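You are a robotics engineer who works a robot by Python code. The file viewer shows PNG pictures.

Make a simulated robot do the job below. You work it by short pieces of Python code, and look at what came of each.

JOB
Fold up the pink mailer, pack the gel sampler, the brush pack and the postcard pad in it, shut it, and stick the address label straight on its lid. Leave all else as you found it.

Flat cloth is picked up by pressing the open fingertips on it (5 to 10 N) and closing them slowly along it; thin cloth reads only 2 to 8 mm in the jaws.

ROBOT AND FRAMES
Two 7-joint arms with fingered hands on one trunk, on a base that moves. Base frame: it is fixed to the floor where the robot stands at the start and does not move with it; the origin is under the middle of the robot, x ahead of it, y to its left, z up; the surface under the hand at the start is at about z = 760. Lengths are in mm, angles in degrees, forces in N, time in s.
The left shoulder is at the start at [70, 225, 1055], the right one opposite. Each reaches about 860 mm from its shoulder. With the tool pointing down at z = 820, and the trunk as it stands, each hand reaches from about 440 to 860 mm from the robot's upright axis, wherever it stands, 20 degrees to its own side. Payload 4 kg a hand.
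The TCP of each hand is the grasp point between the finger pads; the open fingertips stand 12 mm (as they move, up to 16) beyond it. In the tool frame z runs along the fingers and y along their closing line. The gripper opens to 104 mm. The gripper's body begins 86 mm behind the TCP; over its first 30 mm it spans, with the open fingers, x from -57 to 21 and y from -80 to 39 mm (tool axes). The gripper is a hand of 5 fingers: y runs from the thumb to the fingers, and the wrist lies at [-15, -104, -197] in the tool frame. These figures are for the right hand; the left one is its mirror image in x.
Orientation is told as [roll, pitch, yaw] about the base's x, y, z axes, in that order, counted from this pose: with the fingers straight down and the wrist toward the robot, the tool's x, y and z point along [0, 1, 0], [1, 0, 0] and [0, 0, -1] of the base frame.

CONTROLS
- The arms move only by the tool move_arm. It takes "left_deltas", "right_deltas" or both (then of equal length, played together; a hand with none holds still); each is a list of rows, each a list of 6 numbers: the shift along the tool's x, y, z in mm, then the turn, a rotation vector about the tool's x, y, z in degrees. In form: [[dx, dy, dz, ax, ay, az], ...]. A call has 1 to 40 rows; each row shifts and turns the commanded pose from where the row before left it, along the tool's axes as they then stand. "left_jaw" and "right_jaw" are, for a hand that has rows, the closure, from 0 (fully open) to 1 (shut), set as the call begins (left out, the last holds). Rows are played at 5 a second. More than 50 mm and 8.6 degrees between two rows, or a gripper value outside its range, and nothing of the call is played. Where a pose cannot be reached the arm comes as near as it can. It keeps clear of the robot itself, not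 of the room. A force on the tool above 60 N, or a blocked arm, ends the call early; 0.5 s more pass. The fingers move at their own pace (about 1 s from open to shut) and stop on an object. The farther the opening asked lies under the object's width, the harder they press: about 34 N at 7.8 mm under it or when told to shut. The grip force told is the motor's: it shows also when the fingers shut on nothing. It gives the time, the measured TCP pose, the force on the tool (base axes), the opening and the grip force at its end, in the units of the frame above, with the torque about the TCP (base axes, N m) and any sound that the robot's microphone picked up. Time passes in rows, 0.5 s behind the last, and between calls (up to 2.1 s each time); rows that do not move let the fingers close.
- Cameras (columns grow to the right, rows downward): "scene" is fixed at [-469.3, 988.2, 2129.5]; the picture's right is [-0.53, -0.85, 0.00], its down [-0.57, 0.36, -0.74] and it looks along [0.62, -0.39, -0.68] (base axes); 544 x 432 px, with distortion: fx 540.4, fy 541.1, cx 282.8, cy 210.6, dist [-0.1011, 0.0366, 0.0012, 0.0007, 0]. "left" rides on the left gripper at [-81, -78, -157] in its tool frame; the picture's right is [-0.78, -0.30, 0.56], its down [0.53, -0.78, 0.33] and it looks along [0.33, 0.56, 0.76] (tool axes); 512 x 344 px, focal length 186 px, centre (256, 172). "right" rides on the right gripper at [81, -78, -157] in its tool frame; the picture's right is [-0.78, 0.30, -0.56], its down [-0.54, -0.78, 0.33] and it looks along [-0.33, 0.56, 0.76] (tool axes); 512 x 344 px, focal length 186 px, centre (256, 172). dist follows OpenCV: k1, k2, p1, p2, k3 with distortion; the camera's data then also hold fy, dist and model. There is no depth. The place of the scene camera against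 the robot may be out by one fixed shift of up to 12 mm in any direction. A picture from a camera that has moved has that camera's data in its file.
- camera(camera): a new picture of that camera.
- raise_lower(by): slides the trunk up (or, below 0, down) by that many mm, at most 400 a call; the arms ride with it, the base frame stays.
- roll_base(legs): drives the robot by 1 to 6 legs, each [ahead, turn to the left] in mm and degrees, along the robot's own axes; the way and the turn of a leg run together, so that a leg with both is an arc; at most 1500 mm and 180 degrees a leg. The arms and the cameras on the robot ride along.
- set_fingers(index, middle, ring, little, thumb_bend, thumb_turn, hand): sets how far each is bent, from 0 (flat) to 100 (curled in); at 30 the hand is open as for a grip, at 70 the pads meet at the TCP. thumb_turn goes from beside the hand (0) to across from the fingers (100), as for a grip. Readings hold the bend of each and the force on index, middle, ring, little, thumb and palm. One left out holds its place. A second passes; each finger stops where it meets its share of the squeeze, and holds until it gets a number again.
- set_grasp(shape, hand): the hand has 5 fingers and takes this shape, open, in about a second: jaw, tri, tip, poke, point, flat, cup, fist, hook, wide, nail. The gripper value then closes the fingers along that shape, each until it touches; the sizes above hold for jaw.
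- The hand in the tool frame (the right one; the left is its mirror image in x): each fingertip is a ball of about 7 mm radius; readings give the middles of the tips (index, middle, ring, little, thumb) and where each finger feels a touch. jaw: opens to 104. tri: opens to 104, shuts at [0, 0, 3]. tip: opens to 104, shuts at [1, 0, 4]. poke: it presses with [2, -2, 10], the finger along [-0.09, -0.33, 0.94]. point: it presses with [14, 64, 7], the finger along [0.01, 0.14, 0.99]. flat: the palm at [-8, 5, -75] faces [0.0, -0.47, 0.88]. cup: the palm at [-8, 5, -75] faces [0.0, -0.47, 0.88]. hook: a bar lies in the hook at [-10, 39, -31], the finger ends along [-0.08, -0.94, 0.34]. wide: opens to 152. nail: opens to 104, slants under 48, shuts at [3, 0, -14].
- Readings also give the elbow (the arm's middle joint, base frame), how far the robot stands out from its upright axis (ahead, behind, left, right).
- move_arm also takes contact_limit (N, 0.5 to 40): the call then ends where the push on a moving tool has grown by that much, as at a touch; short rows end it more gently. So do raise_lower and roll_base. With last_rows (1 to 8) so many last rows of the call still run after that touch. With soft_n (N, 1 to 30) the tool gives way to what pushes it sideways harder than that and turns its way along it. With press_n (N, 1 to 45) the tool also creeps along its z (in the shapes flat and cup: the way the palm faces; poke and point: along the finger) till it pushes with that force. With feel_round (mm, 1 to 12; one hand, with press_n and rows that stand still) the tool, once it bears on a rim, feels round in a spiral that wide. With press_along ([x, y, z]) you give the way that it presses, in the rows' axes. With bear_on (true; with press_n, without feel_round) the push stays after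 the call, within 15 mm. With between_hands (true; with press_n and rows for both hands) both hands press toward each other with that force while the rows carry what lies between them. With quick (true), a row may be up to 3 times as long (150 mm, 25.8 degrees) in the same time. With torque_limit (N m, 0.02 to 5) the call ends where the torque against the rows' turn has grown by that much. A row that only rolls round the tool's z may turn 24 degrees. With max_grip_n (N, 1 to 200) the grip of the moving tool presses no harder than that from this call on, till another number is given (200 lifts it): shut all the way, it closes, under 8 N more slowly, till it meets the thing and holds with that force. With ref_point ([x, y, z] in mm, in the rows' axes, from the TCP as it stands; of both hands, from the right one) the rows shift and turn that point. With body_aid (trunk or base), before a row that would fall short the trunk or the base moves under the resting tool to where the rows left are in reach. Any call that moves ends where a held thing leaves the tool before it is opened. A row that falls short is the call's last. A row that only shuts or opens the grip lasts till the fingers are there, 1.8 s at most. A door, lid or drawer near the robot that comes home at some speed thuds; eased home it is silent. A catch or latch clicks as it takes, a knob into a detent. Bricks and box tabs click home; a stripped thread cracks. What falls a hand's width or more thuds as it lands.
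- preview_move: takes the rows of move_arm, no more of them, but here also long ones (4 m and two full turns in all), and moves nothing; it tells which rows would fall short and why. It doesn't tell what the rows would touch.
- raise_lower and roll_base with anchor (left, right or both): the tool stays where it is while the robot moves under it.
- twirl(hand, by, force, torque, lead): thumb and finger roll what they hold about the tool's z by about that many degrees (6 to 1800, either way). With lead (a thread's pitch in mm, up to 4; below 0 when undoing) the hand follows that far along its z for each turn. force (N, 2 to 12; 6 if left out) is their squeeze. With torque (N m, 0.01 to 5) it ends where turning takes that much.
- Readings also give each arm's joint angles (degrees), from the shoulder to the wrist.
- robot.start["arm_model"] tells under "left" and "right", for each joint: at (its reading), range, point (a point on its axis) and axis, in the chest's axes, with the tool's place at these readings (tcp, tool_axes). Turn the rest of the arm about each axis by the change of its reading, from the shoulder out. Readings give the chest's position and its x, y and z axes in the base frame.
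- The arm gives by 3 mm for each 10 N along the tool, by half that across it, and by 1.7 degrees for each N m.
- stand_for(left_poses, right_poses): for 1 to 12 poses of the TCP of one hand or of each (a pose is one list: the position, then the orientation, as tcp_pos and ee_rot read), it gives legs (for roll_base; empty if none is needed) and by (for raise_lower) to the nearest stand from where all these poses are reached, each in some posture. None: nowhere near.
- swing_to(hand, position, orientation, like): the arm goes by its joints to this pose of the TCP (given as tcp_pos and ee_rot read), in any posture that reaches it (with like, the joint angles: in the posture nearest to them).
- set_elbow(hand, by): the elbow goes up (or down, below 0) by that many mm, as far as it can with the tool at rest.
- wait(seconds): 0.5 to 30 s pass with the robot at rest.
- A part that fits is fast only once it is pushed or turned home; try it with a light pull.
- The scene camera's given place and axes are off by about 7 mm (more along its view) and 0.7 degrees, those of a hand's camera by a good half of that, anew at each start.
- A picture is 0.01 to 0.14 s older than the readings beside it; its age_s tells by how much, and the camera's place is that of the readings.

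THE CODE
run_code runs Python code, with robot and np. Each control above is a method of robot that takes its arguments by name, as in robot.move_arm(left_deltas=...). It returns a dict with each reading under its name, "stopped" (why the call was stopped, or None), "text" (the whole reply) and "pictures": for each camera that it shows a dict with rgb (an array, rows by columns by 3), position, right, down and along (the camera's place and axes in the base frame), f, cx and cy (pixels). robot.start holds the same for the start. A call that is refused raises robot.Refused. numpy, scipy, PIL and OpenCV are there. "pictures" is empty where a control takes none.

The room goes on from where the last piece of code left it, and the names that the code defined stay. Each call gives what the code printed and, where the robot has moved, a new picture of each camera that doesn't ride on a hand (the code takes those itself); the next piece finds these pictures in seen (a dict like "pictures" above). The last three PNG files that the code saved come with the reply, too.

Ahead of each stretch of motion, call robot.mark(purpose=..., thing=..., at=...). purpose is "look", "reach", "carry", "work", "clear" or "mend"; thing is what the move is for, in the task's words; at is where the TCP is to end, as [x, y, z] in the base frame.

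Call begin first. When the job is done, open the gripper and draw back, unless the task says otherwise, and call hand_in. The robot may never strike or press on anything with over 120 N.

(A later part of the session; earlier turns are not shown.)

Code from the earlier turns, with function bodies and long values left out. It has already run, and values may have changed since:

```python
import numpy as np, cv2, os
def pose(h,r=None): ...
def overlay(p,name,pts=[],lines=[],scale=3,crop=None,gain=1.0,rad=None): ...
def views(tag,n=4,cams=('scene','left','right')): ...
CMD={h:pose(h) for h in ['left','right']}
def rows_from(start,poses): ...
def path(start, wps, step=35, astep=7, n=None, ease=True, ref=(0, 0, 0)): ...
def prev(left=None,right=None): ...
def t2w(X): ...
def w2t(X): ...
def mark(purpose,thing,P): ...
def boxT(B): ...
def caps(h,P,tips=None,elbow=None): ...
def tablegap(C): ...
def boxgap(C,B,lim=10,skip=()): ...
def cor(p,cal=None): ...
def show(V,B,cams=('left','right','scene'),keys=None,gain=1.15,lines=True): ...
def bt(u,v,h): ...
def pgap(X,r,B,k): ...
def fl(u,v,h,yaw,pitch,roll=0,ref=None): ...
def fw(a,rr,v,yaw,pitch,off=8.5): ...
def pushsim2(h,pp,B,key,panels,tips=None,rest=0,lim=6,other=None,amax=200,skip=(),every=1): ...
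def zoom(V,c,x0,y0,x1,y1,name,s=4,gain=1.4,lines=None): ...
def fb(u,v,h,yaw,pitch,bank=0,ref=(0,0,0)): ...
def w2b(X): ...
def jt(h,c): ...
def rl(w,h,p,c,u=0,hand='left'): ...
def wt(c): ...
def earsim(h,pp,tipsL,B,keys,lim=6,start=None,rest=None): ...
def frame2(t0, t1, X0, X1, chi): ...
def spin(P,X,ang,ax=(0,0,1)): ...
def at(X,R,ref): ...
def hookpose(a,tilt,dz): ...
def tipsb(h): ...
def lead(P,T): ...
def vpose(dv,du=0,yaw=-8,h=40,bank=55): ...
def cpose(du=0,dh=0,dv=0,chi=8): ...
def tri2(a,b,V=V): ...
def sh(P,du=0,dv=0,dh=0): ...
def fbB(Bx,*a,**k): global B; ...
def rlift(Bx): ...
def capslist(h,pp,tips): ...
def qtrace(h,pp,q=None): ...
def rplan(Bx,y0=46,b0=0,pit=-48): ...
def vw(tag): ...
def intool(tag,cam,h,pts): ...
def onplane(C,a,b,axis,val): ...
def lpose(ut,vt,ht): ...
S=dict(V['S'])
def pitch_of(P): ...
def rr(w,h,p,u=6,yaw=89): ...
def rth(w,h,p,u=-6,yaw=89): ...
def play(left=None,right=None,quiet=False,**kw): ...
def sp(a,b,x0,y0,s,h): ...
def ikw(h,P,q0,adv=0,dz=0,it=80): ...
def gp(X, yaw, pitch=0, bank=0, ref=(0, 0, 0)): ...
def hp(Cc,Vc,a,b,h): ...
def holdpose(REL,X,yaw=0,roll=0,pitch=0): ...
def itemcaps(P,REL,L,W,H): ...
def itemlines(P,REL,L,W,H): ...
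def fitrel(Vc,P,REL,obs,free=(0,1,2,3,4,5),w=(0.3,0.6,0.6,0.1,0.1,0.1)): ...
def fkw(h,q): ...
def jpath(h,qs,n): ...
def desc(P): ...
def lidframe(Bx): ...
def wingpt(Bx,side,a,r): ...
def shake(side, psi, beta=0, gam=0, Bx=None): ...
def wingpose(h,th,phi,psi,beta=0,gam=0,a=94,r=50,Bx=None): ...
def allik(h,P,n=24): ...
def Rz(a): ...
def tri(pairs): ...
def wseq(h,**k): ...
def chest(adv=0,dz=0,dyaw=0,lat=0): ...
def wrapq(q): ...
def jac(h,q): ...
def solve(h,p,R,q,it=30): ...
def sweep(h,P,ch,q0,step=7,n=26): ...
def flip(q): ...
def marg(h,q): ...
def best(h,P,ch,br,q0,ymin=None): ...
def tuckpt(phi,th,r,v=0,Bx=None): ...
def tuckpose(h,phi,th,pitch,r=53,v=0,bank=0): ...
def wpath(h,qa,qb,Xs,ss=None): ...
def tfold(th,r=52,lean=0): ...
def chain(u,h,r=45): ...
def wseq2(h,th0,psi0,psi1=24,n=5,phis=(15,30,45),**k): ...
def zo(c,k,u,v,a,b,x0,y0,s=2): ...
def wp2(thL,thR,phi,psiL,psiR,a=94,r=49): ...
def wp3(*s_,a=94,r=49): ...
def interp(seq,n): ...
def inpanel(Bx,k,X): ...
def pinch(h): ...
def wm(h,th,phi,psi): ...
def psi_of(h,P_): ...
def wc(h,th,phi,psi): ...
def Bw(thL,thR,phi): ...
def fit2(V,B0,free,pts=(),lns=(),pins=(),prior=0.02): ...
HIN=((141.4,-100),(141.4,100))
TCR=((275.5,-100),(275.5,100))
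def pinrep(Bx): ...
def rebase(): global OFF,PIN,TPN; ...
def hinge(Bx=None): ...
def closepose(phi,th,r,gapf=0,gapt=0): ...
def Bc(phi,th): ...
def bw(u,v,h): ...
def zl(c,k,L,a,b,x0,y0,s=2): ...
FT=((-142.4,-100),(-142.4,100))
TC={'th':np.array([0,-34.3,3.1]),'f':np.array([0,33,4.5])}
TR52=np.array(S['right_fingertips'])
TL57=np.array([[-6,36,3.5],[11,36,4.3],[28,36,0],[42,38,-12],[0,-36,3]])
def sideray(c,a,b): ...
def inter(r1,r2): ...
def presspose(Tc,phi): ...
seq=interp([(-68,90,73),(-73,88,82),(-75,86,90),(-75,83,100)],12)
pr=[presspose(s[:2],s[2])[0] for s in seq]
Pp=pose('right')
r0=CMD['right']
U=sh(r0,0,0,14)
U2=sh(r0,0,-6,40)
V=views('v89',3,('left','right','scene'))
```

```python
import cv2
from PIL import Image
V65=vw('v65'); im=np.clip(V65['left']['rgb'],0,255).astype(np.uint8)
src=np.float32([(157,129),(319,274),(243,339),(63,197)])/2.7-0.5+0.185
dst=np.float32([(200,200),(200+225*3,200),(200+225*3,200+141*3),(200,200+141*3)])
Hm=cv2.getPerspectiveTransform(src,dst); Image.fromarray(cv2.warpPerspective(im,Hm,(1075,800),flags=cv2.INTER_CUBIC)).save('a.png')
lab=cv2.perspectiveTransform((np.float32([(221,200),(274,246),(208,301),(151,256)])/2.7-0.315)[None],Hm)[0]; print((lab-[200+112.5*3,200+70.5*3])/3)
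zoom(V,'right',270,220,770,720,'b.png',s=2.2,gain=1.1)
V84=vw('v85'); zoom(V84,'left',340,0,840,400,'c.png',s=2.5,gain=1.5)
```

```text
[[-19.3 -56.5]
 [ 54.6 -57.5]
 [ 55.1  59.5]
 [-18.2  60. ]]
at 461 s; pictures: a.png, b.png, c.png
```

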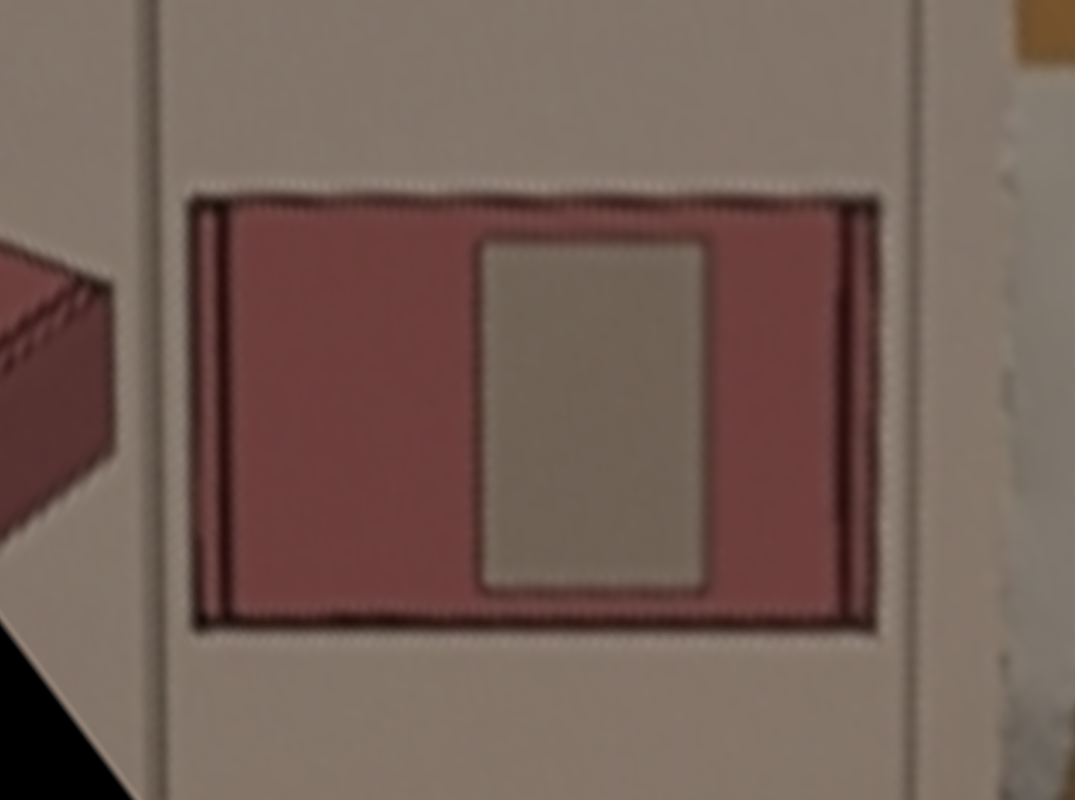

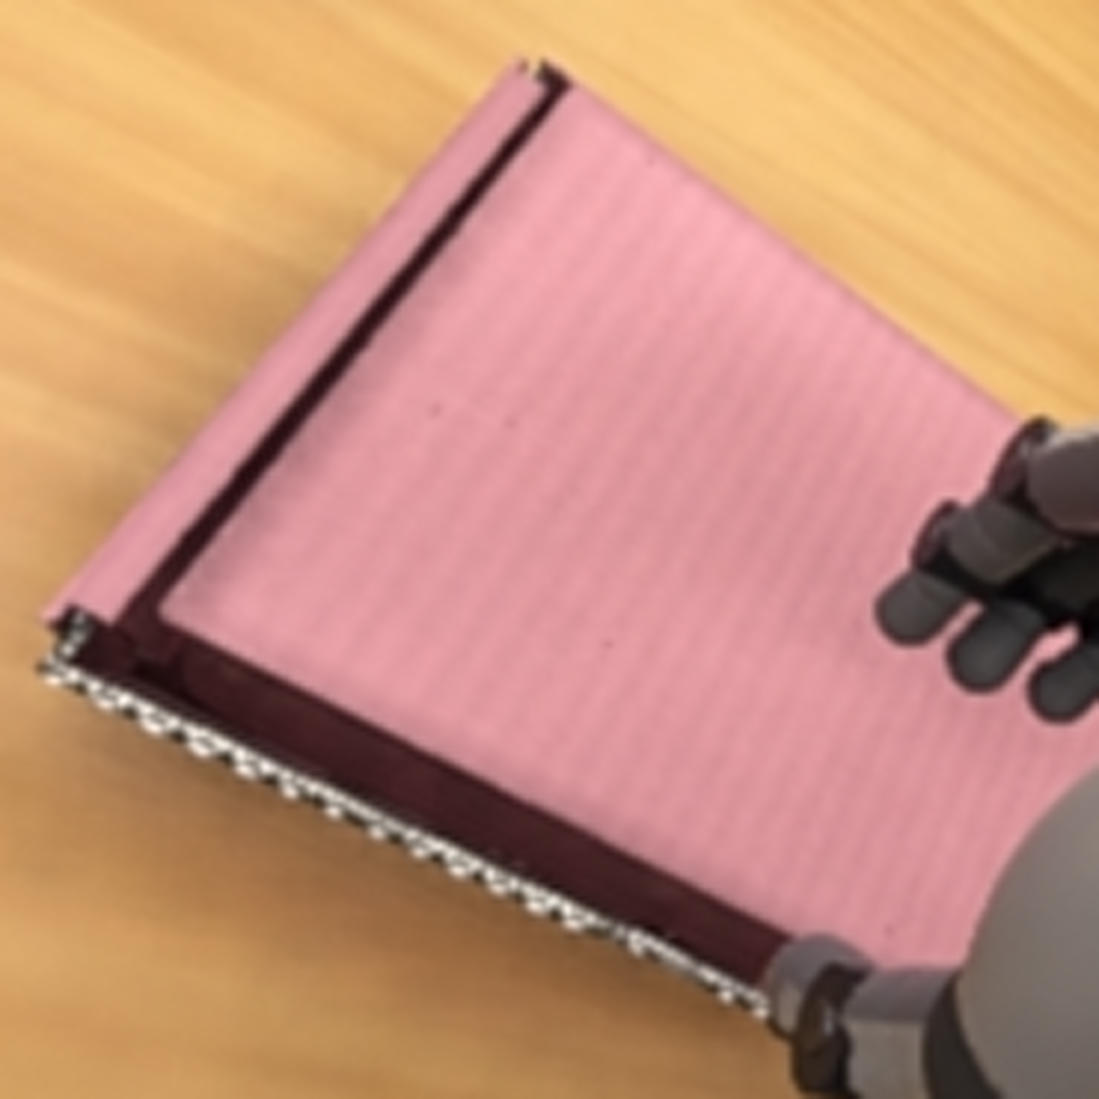

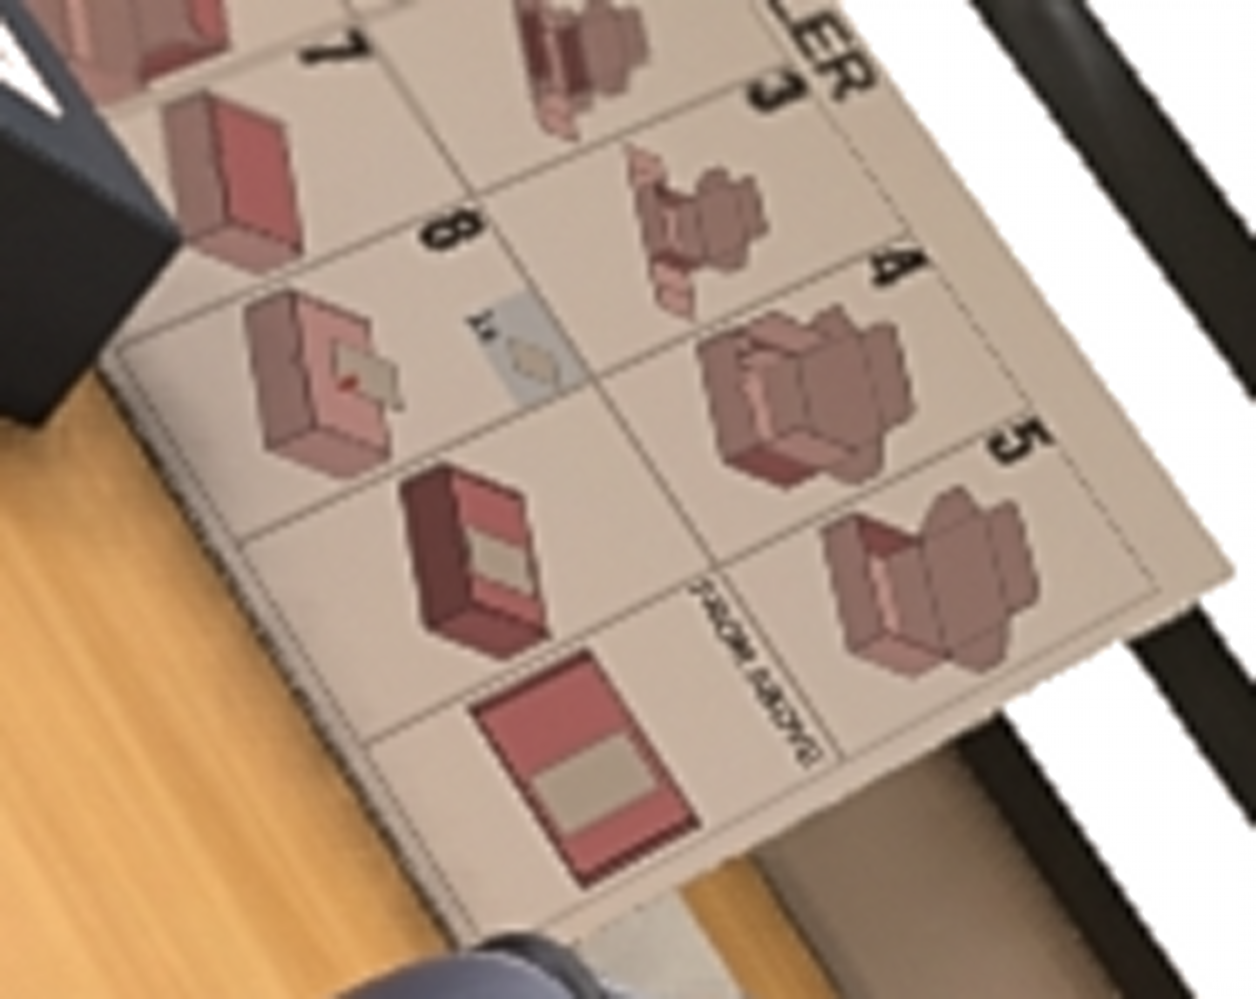

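```python
z=lambda k,u,v,a,b: zo('right',k,u,v,a,b,270,220,2.2)
zl2=lambda k,L,a,b: zl('right',k,L,a,b,270,220,2.2)
pts=[z('lid',141.4,102,572,85),z('lid',275.5,102,160,608),z('sideL',70.3,186,520,60),z('sideL',-70.3,186,45,615),z('front',-142.4,109.8,42,668),
('left','base',-69,112.7,608,765),('left','front',-142.4,109.8,720,718),('left','sideL',70.3,186,786,626),
('scene','base',69,112.7,388,628),('scene','back',141.4,109.8,392,520),('scene','front',-142.4,-109.8,858,492),('scene','base',-69,-112.7,847,578),('scene','front',-142.4,109.8,572,655)]
lns=[zl2('lid',HIN,800,250),zl2('lid',HIN,1010,410),zl2('lid',TCR,400,735),zl2('lid',TCR,770,928),zl2('front',FT,400,838),zl2('front',FT,740,995),zl2('lid',((141,102),(275,102)),370,345)]
B1=fit2(V,Bc(90,85),['x','y','yaw','lid','back','front'],pts,lns)
print('phi',B1['lid']+B1['back']-90)
T_=boxT(B1)
for a,b in ((141.4,102),(141.4,-102),(275.5,102),(275.5,-102),(208.4,0)): print(w2t(T_['lid'][0]@np.array([a,b,0])+T_['lid'][1]))
show(V,B1,cams=('right','scene'),keys=('lid','front','sideL','sideR','spineL','spineR'))
```

```text
{'x': 137.6, 'y': -56.8, 'yaw': -8.8, 'lid': 94.6, 'back': 86.8, 'front': 84.2} res [0.7, 0.5, 0.1, 0.5, 0.6, -0.4, 0.0, 0.7, -0.1, -0.6, -3.0, -1.6, -3.9, 1.2, -1.9, -1.4, -0.1, -0.1, -0.2, 0.1, 0.6, -0.1, -0.9, 0.9, 1.2, 0.0, 1.1, 1.1, -0.4, -1.2, -0.6, 0.1, 0.3]
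phi 91.44698336693534
[225.4  32.8  73.3]
[ 194.1 -168.8   73.3]
[93.  53.4 69.9]
[  61.6 -148.2   69.9]
[143.6 -57.7  71.6]
at 461 s; pictures: a.png, b.png
```

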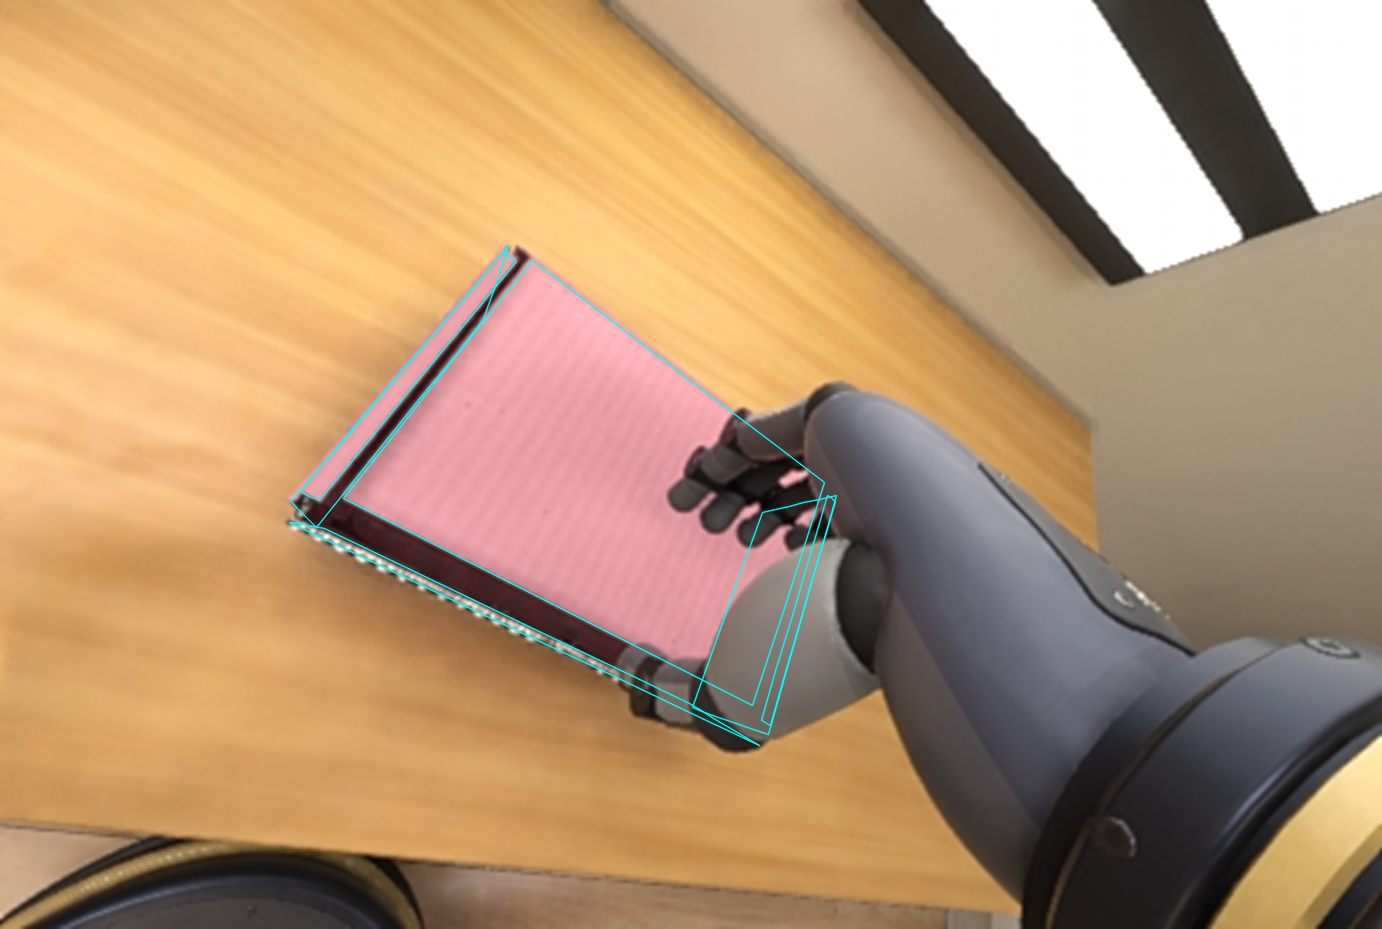

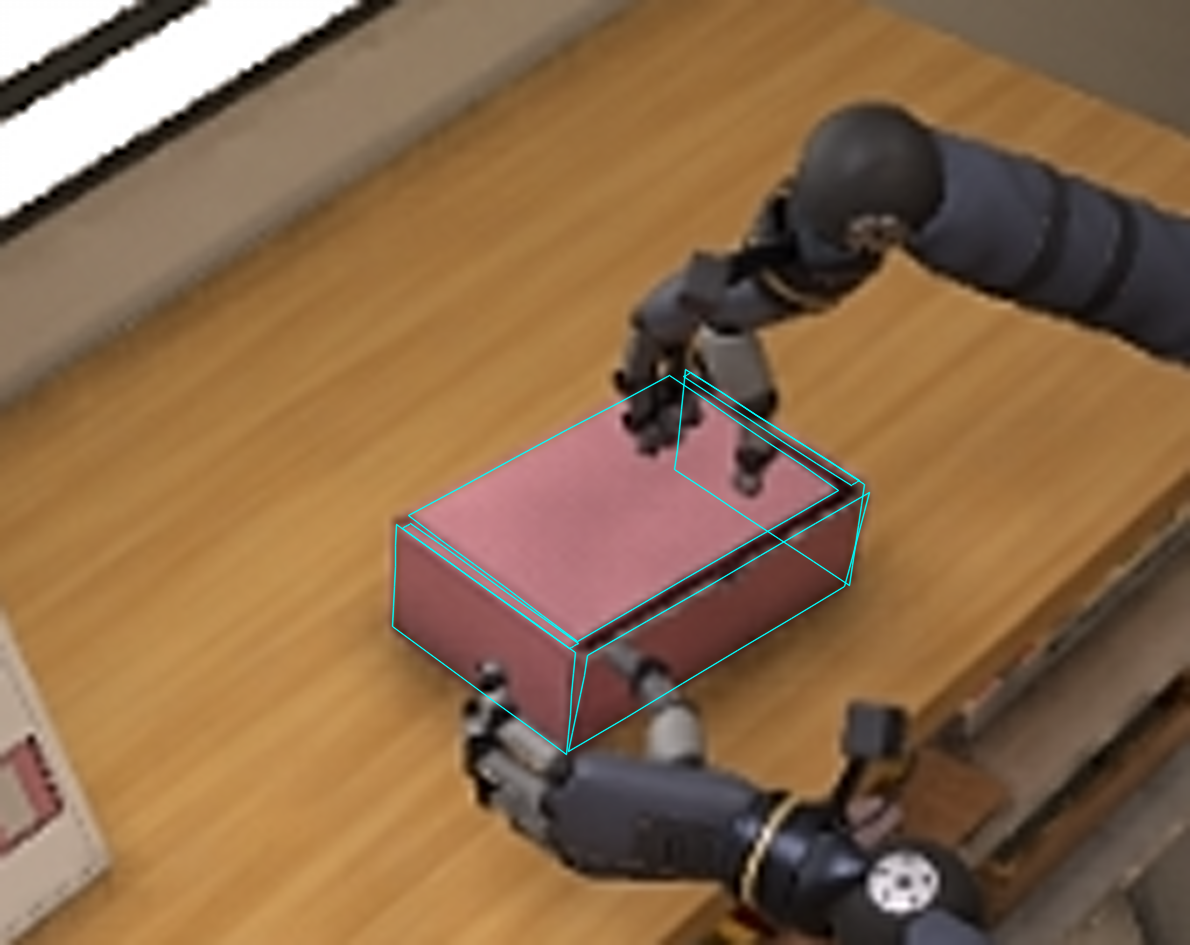

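```python
B={k:float(v) for k,v in B1.items()}; B['tuck']=84
LBY=5.3; LBC=np.array([20.5,542.5]); ed=np.array([np.cos(np.radians(LBY)),np.sin(np.radians(LBY))])
def labpose(d,h,pitch=-68,yaw=None): 
    X=LBC+ed*d; return gp([X[0],X[1],h],LBY if yaw is None else yaw,pitch,0,ref=(0,0,3))
LPRE=labpose(-45,92); l0=CMD['left']; r0=CMD['right']
oris=path(l0,[LPRE],n=10,ease=False)
pl=path(l0,[(t2w([10,330,125]),oris[4][1]),LPRE],n=18)
RW=fb(15,-150,135,20,0,0)
pr=path(r0,[RW],n=9)+[RW]*9
rw=np.array(rows_from(l0,pl)); print(np.linalg.norm(rw[:,:3],axis=1).max(),np.linalg.norm(rw[:,3:],axis=1).max())
print([ (round(tablegap(caps('left',P_,TL57))[0]),boxgap(caps('left',P_,TL57),B,20)) for P_ in pl[::3]])
LG=labpose(13,81.5)
place=fb(-40,-18,91,0,-60,0,ref=(0,0,3))
ext=[LG,sh(LG,-10,0,60),sh(place,0,0,60),place]
r=prev(pl+ext,pr+[RW]*4)
```

```text
26.71296468201506 5.558549191067038
[(70, ''), (86, ''), (99, ''), (91, ''), (77, ''), (59, '')]
preview 22 rows: every row is in reach
left fingertips at the last pose, as now bent (base frame): [[782.0, -107.0, 878.0], [780.0, -91.0, 879.0], [775.0, -74.0, 881.0], [763.0, -61.0, 889.0], [746.0, -107.0, 819.0]]
right fingertips at the last pose, as now bent (base frame): [[865.0, -205.0, 889.0], [872.0, -220.0, 889.0], [881.0, -233.0, 893.0], [889.0, -246.0, 905.0], [809.0, -241.0, 891.0]]
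at 461 s; pictures: scene
```

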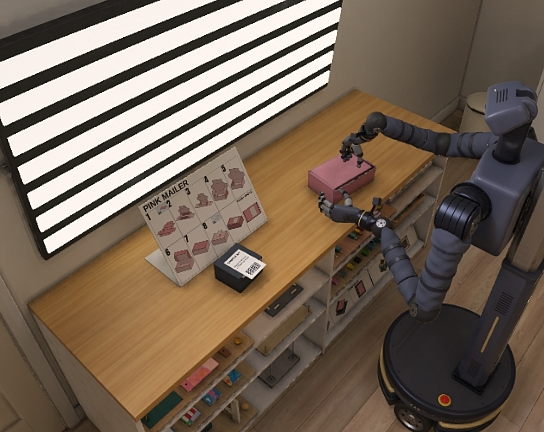

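```python
LPRE=labpose(-52,106)
oris=path(l0,[LPRE],n=10,ease=False)
pl=path(l0,[(t2w([10,330,128]),oris[4][1]),LPRE],n=18)
mark('reach','address label',LPRE)
r=play(pl,pr,left_jaw=0.6,right_jaw=0.85)
V=views('v90',4,('left','right','scene'))
show(V,B,lines=False,gain=1.2)
```

```text
t 465.2 stopped None
  left tcp [462.8 437.4 867.6] T [-32.8 537.1 107.3] err [ 1.2 -0.3  0.2] 0.5 F [ 0.2 -1.  -0.5] w 41.1 ff [0.0, 0.0, 0.0, 0.1, 0.0, 0.1] q [-42, 64, 8, 97, -108, -47, 172]
  right tcp [ 839.8 -226.7  893.2] T [ 130.9 -208.8  132.9] err [ 1.5 -1.4 -2.1] 0.5 F [-0.1  0.1  0.2] w 25.3 ff [0.0, 0.1, 0.1, 0.1, 0.1, 0.0] q [50, 37, -38, 95, 43, -81, 25]
   left joints allow a turn about the tool's z of [70.0, -210.0]
   right joints allow a turn about the tool's z of [150.0, -120.0]
at 465 s; pictures: scene, a.png, b.png, c.png
```

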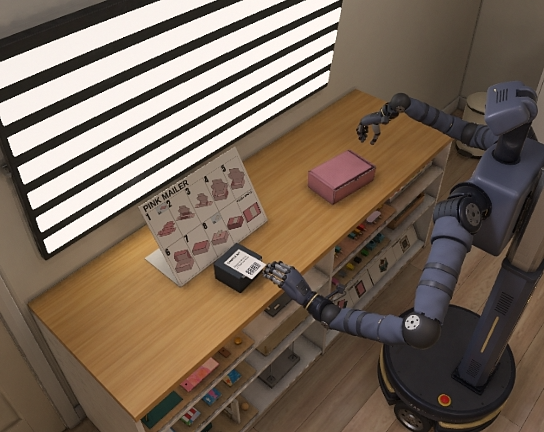

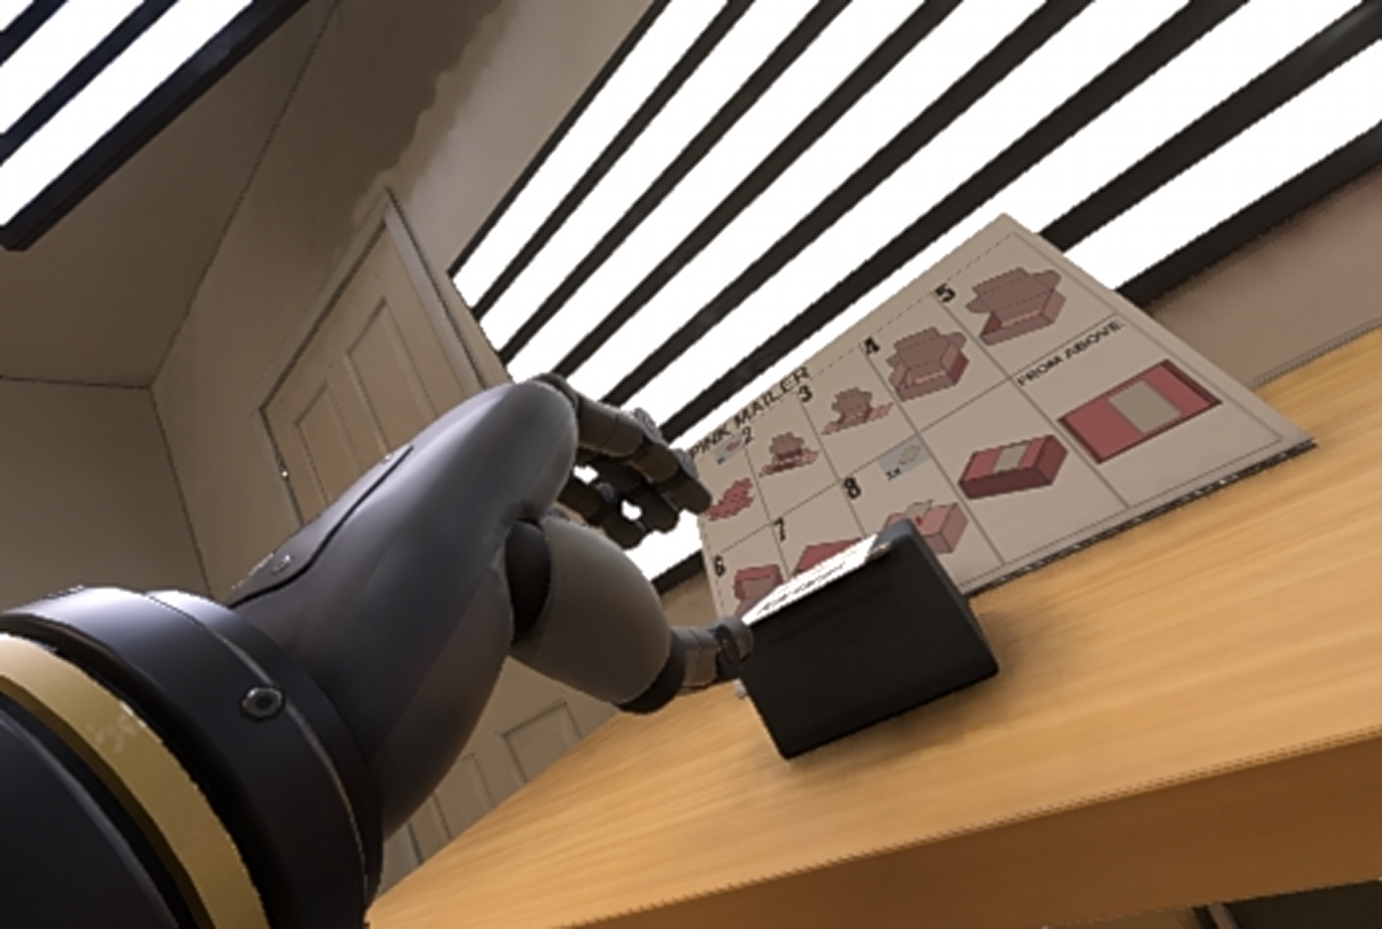

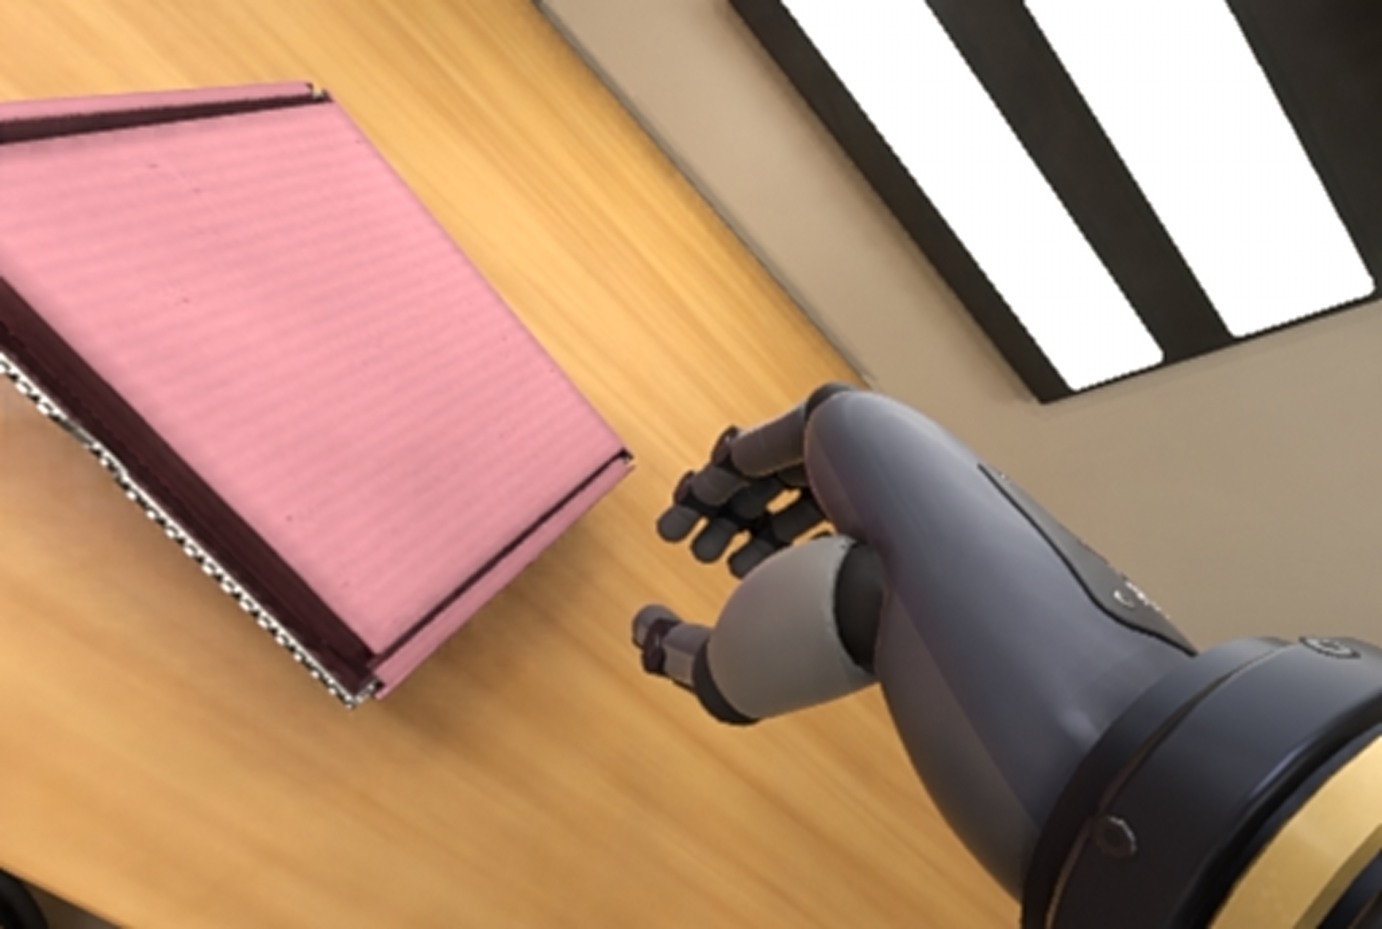

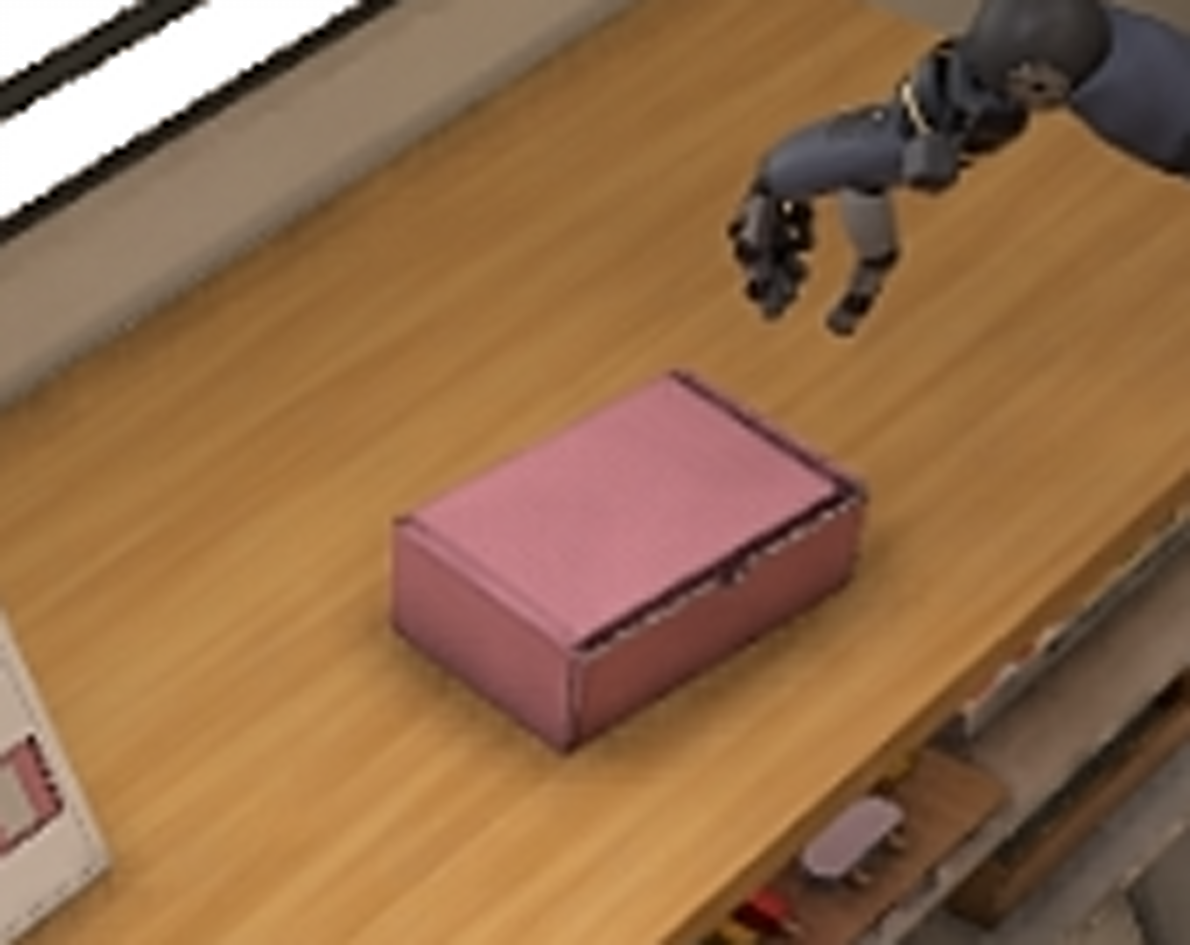

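```python
LABC=np.array([(129,592,81.5),(17,580,81.5),(24,505,81.5),(138,516,81.5),(129,592,81.5)])
PRC=np.array([(151,615,80),(45,606,80),(58,490,80),(163,500,80),(151,615,80)])
L=[np.array([t2w(x) for x in LABC]),np.array([t2w(x) for x in PRC]),np.array([t2w(x*[1,1,0]) for x in PRC])]
overlay(cor(V['left']),'a.png',lines=L,scale=9,crop=(245,180,385,290),gain=1.8)
overlay(cor(V['scene']),'b.png',lines=L,scale=12,crop=(205,230,305,305),gain=1.2)
overlay(cor(V['left']),'c.png',lines=[],scale=9,crop=(245,180,385,290),gain=2.5)
```

```text
at 465 s; pictures: a.png, b.png, c.png
```

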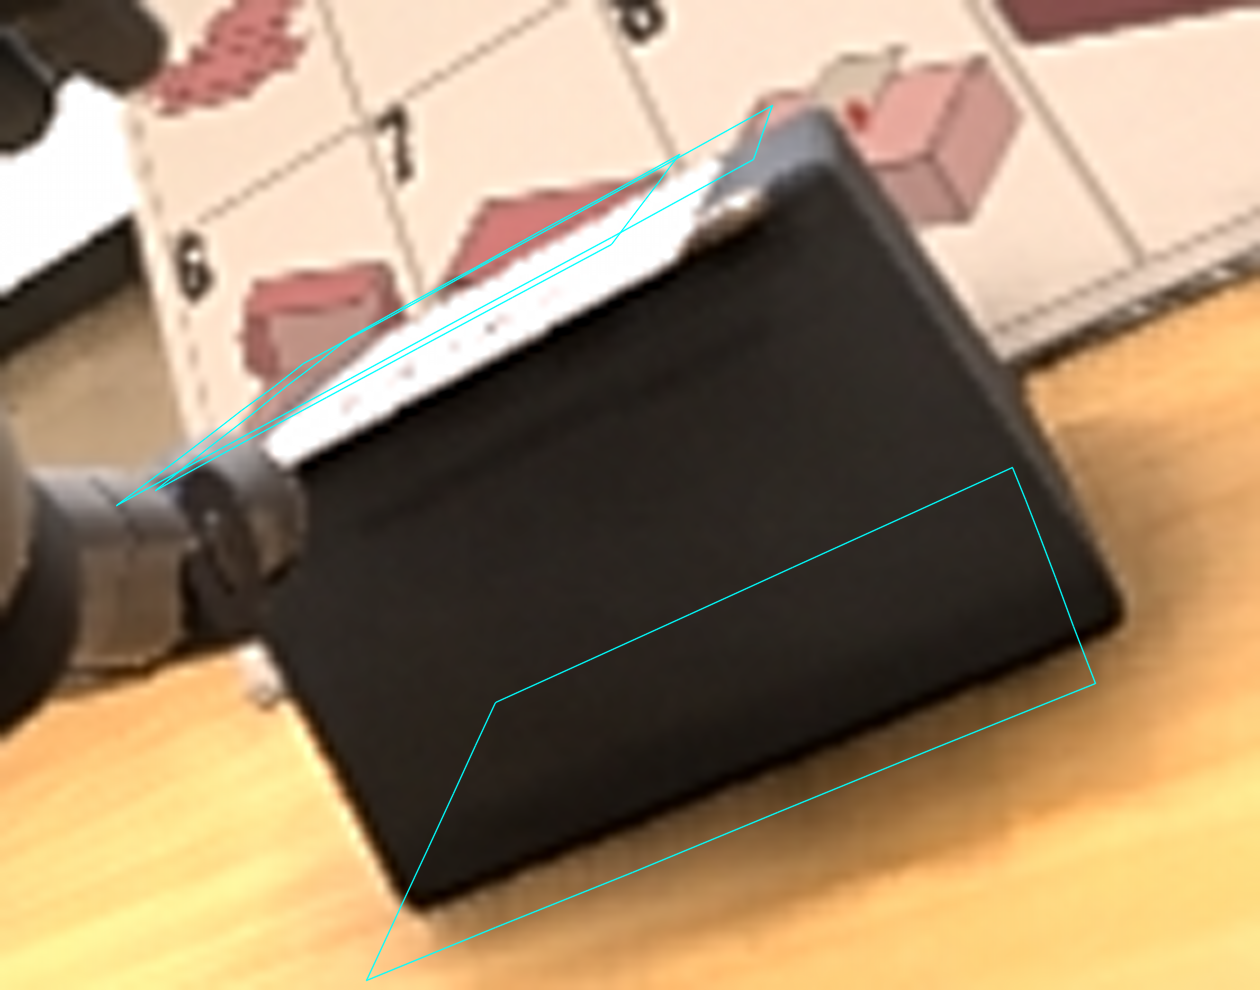

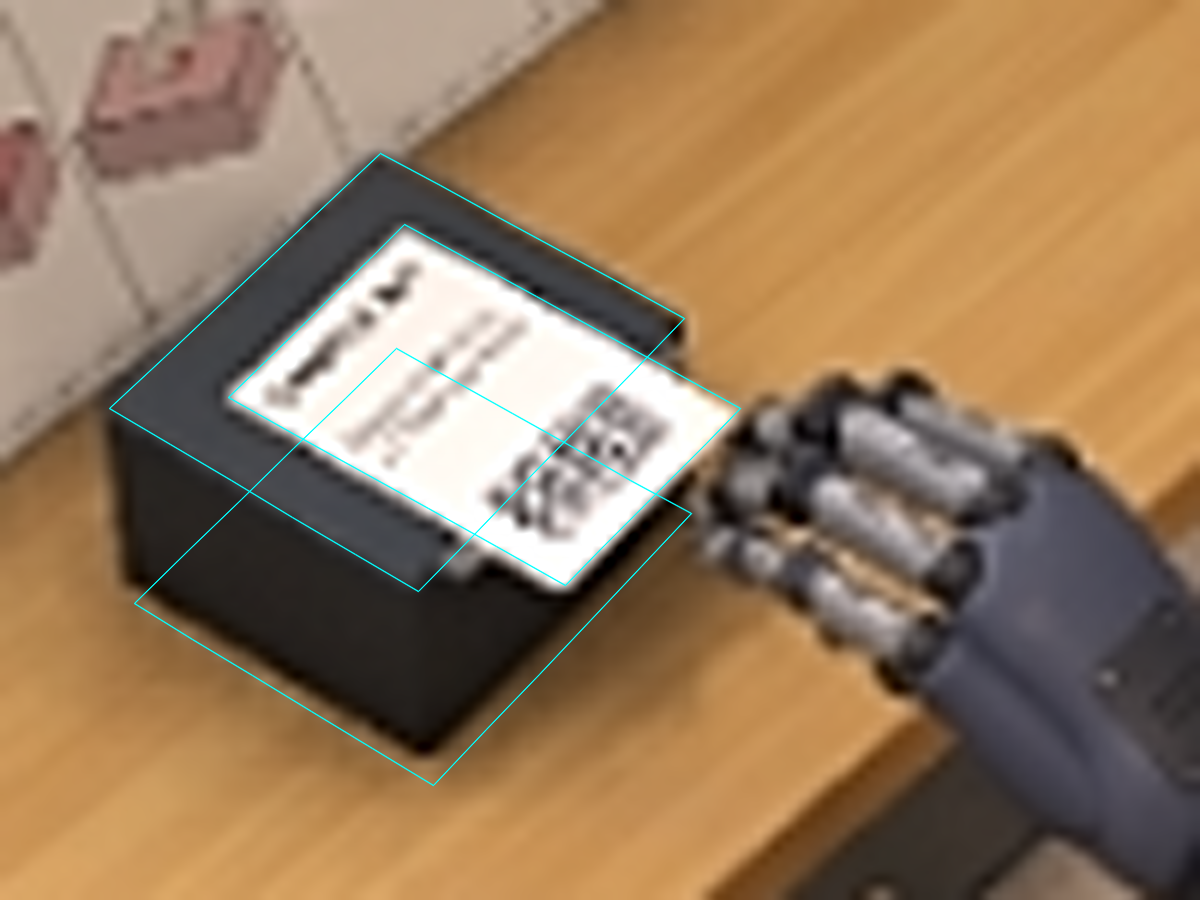

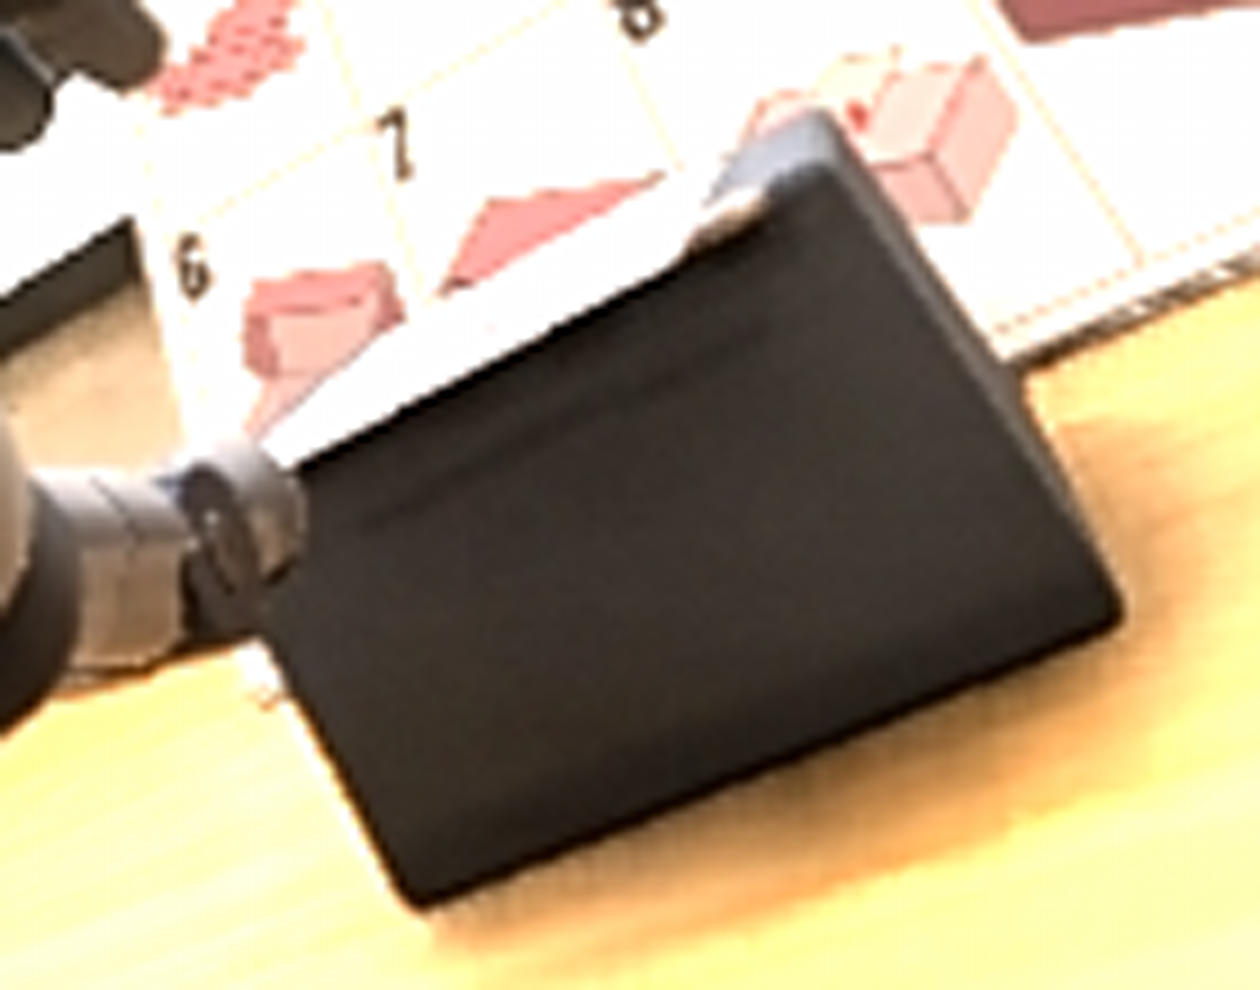

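```python
import inspect
V=views('v91',n=8)
for c in ('scene','left','right'): print(c,w2t(cor(V[c])['position']).round(1))
overlay(cor(V['scene']),'/tmp/a.png',scale=14,crop=(208,236,280,300),gain=1.0)
overlay(cor(V['left']),'/tmp/b.png',scale=2.5,gain=1.0)
overlay(cor(V['left']),'/tmp/c.png',scale=9,crop=(245,180,385,290),gain=1.0)
print(V['left']['rgb'].max(),V['scene']['rgb'].max())
```

```text
scene [-766.3 1343.5 1372.1]
left [-199.2  442.8   98.6]
right [  47.5 -143.6  288.2]
246.25 255.0
at 465 s; pictures: a.png, b.png, c.png
```

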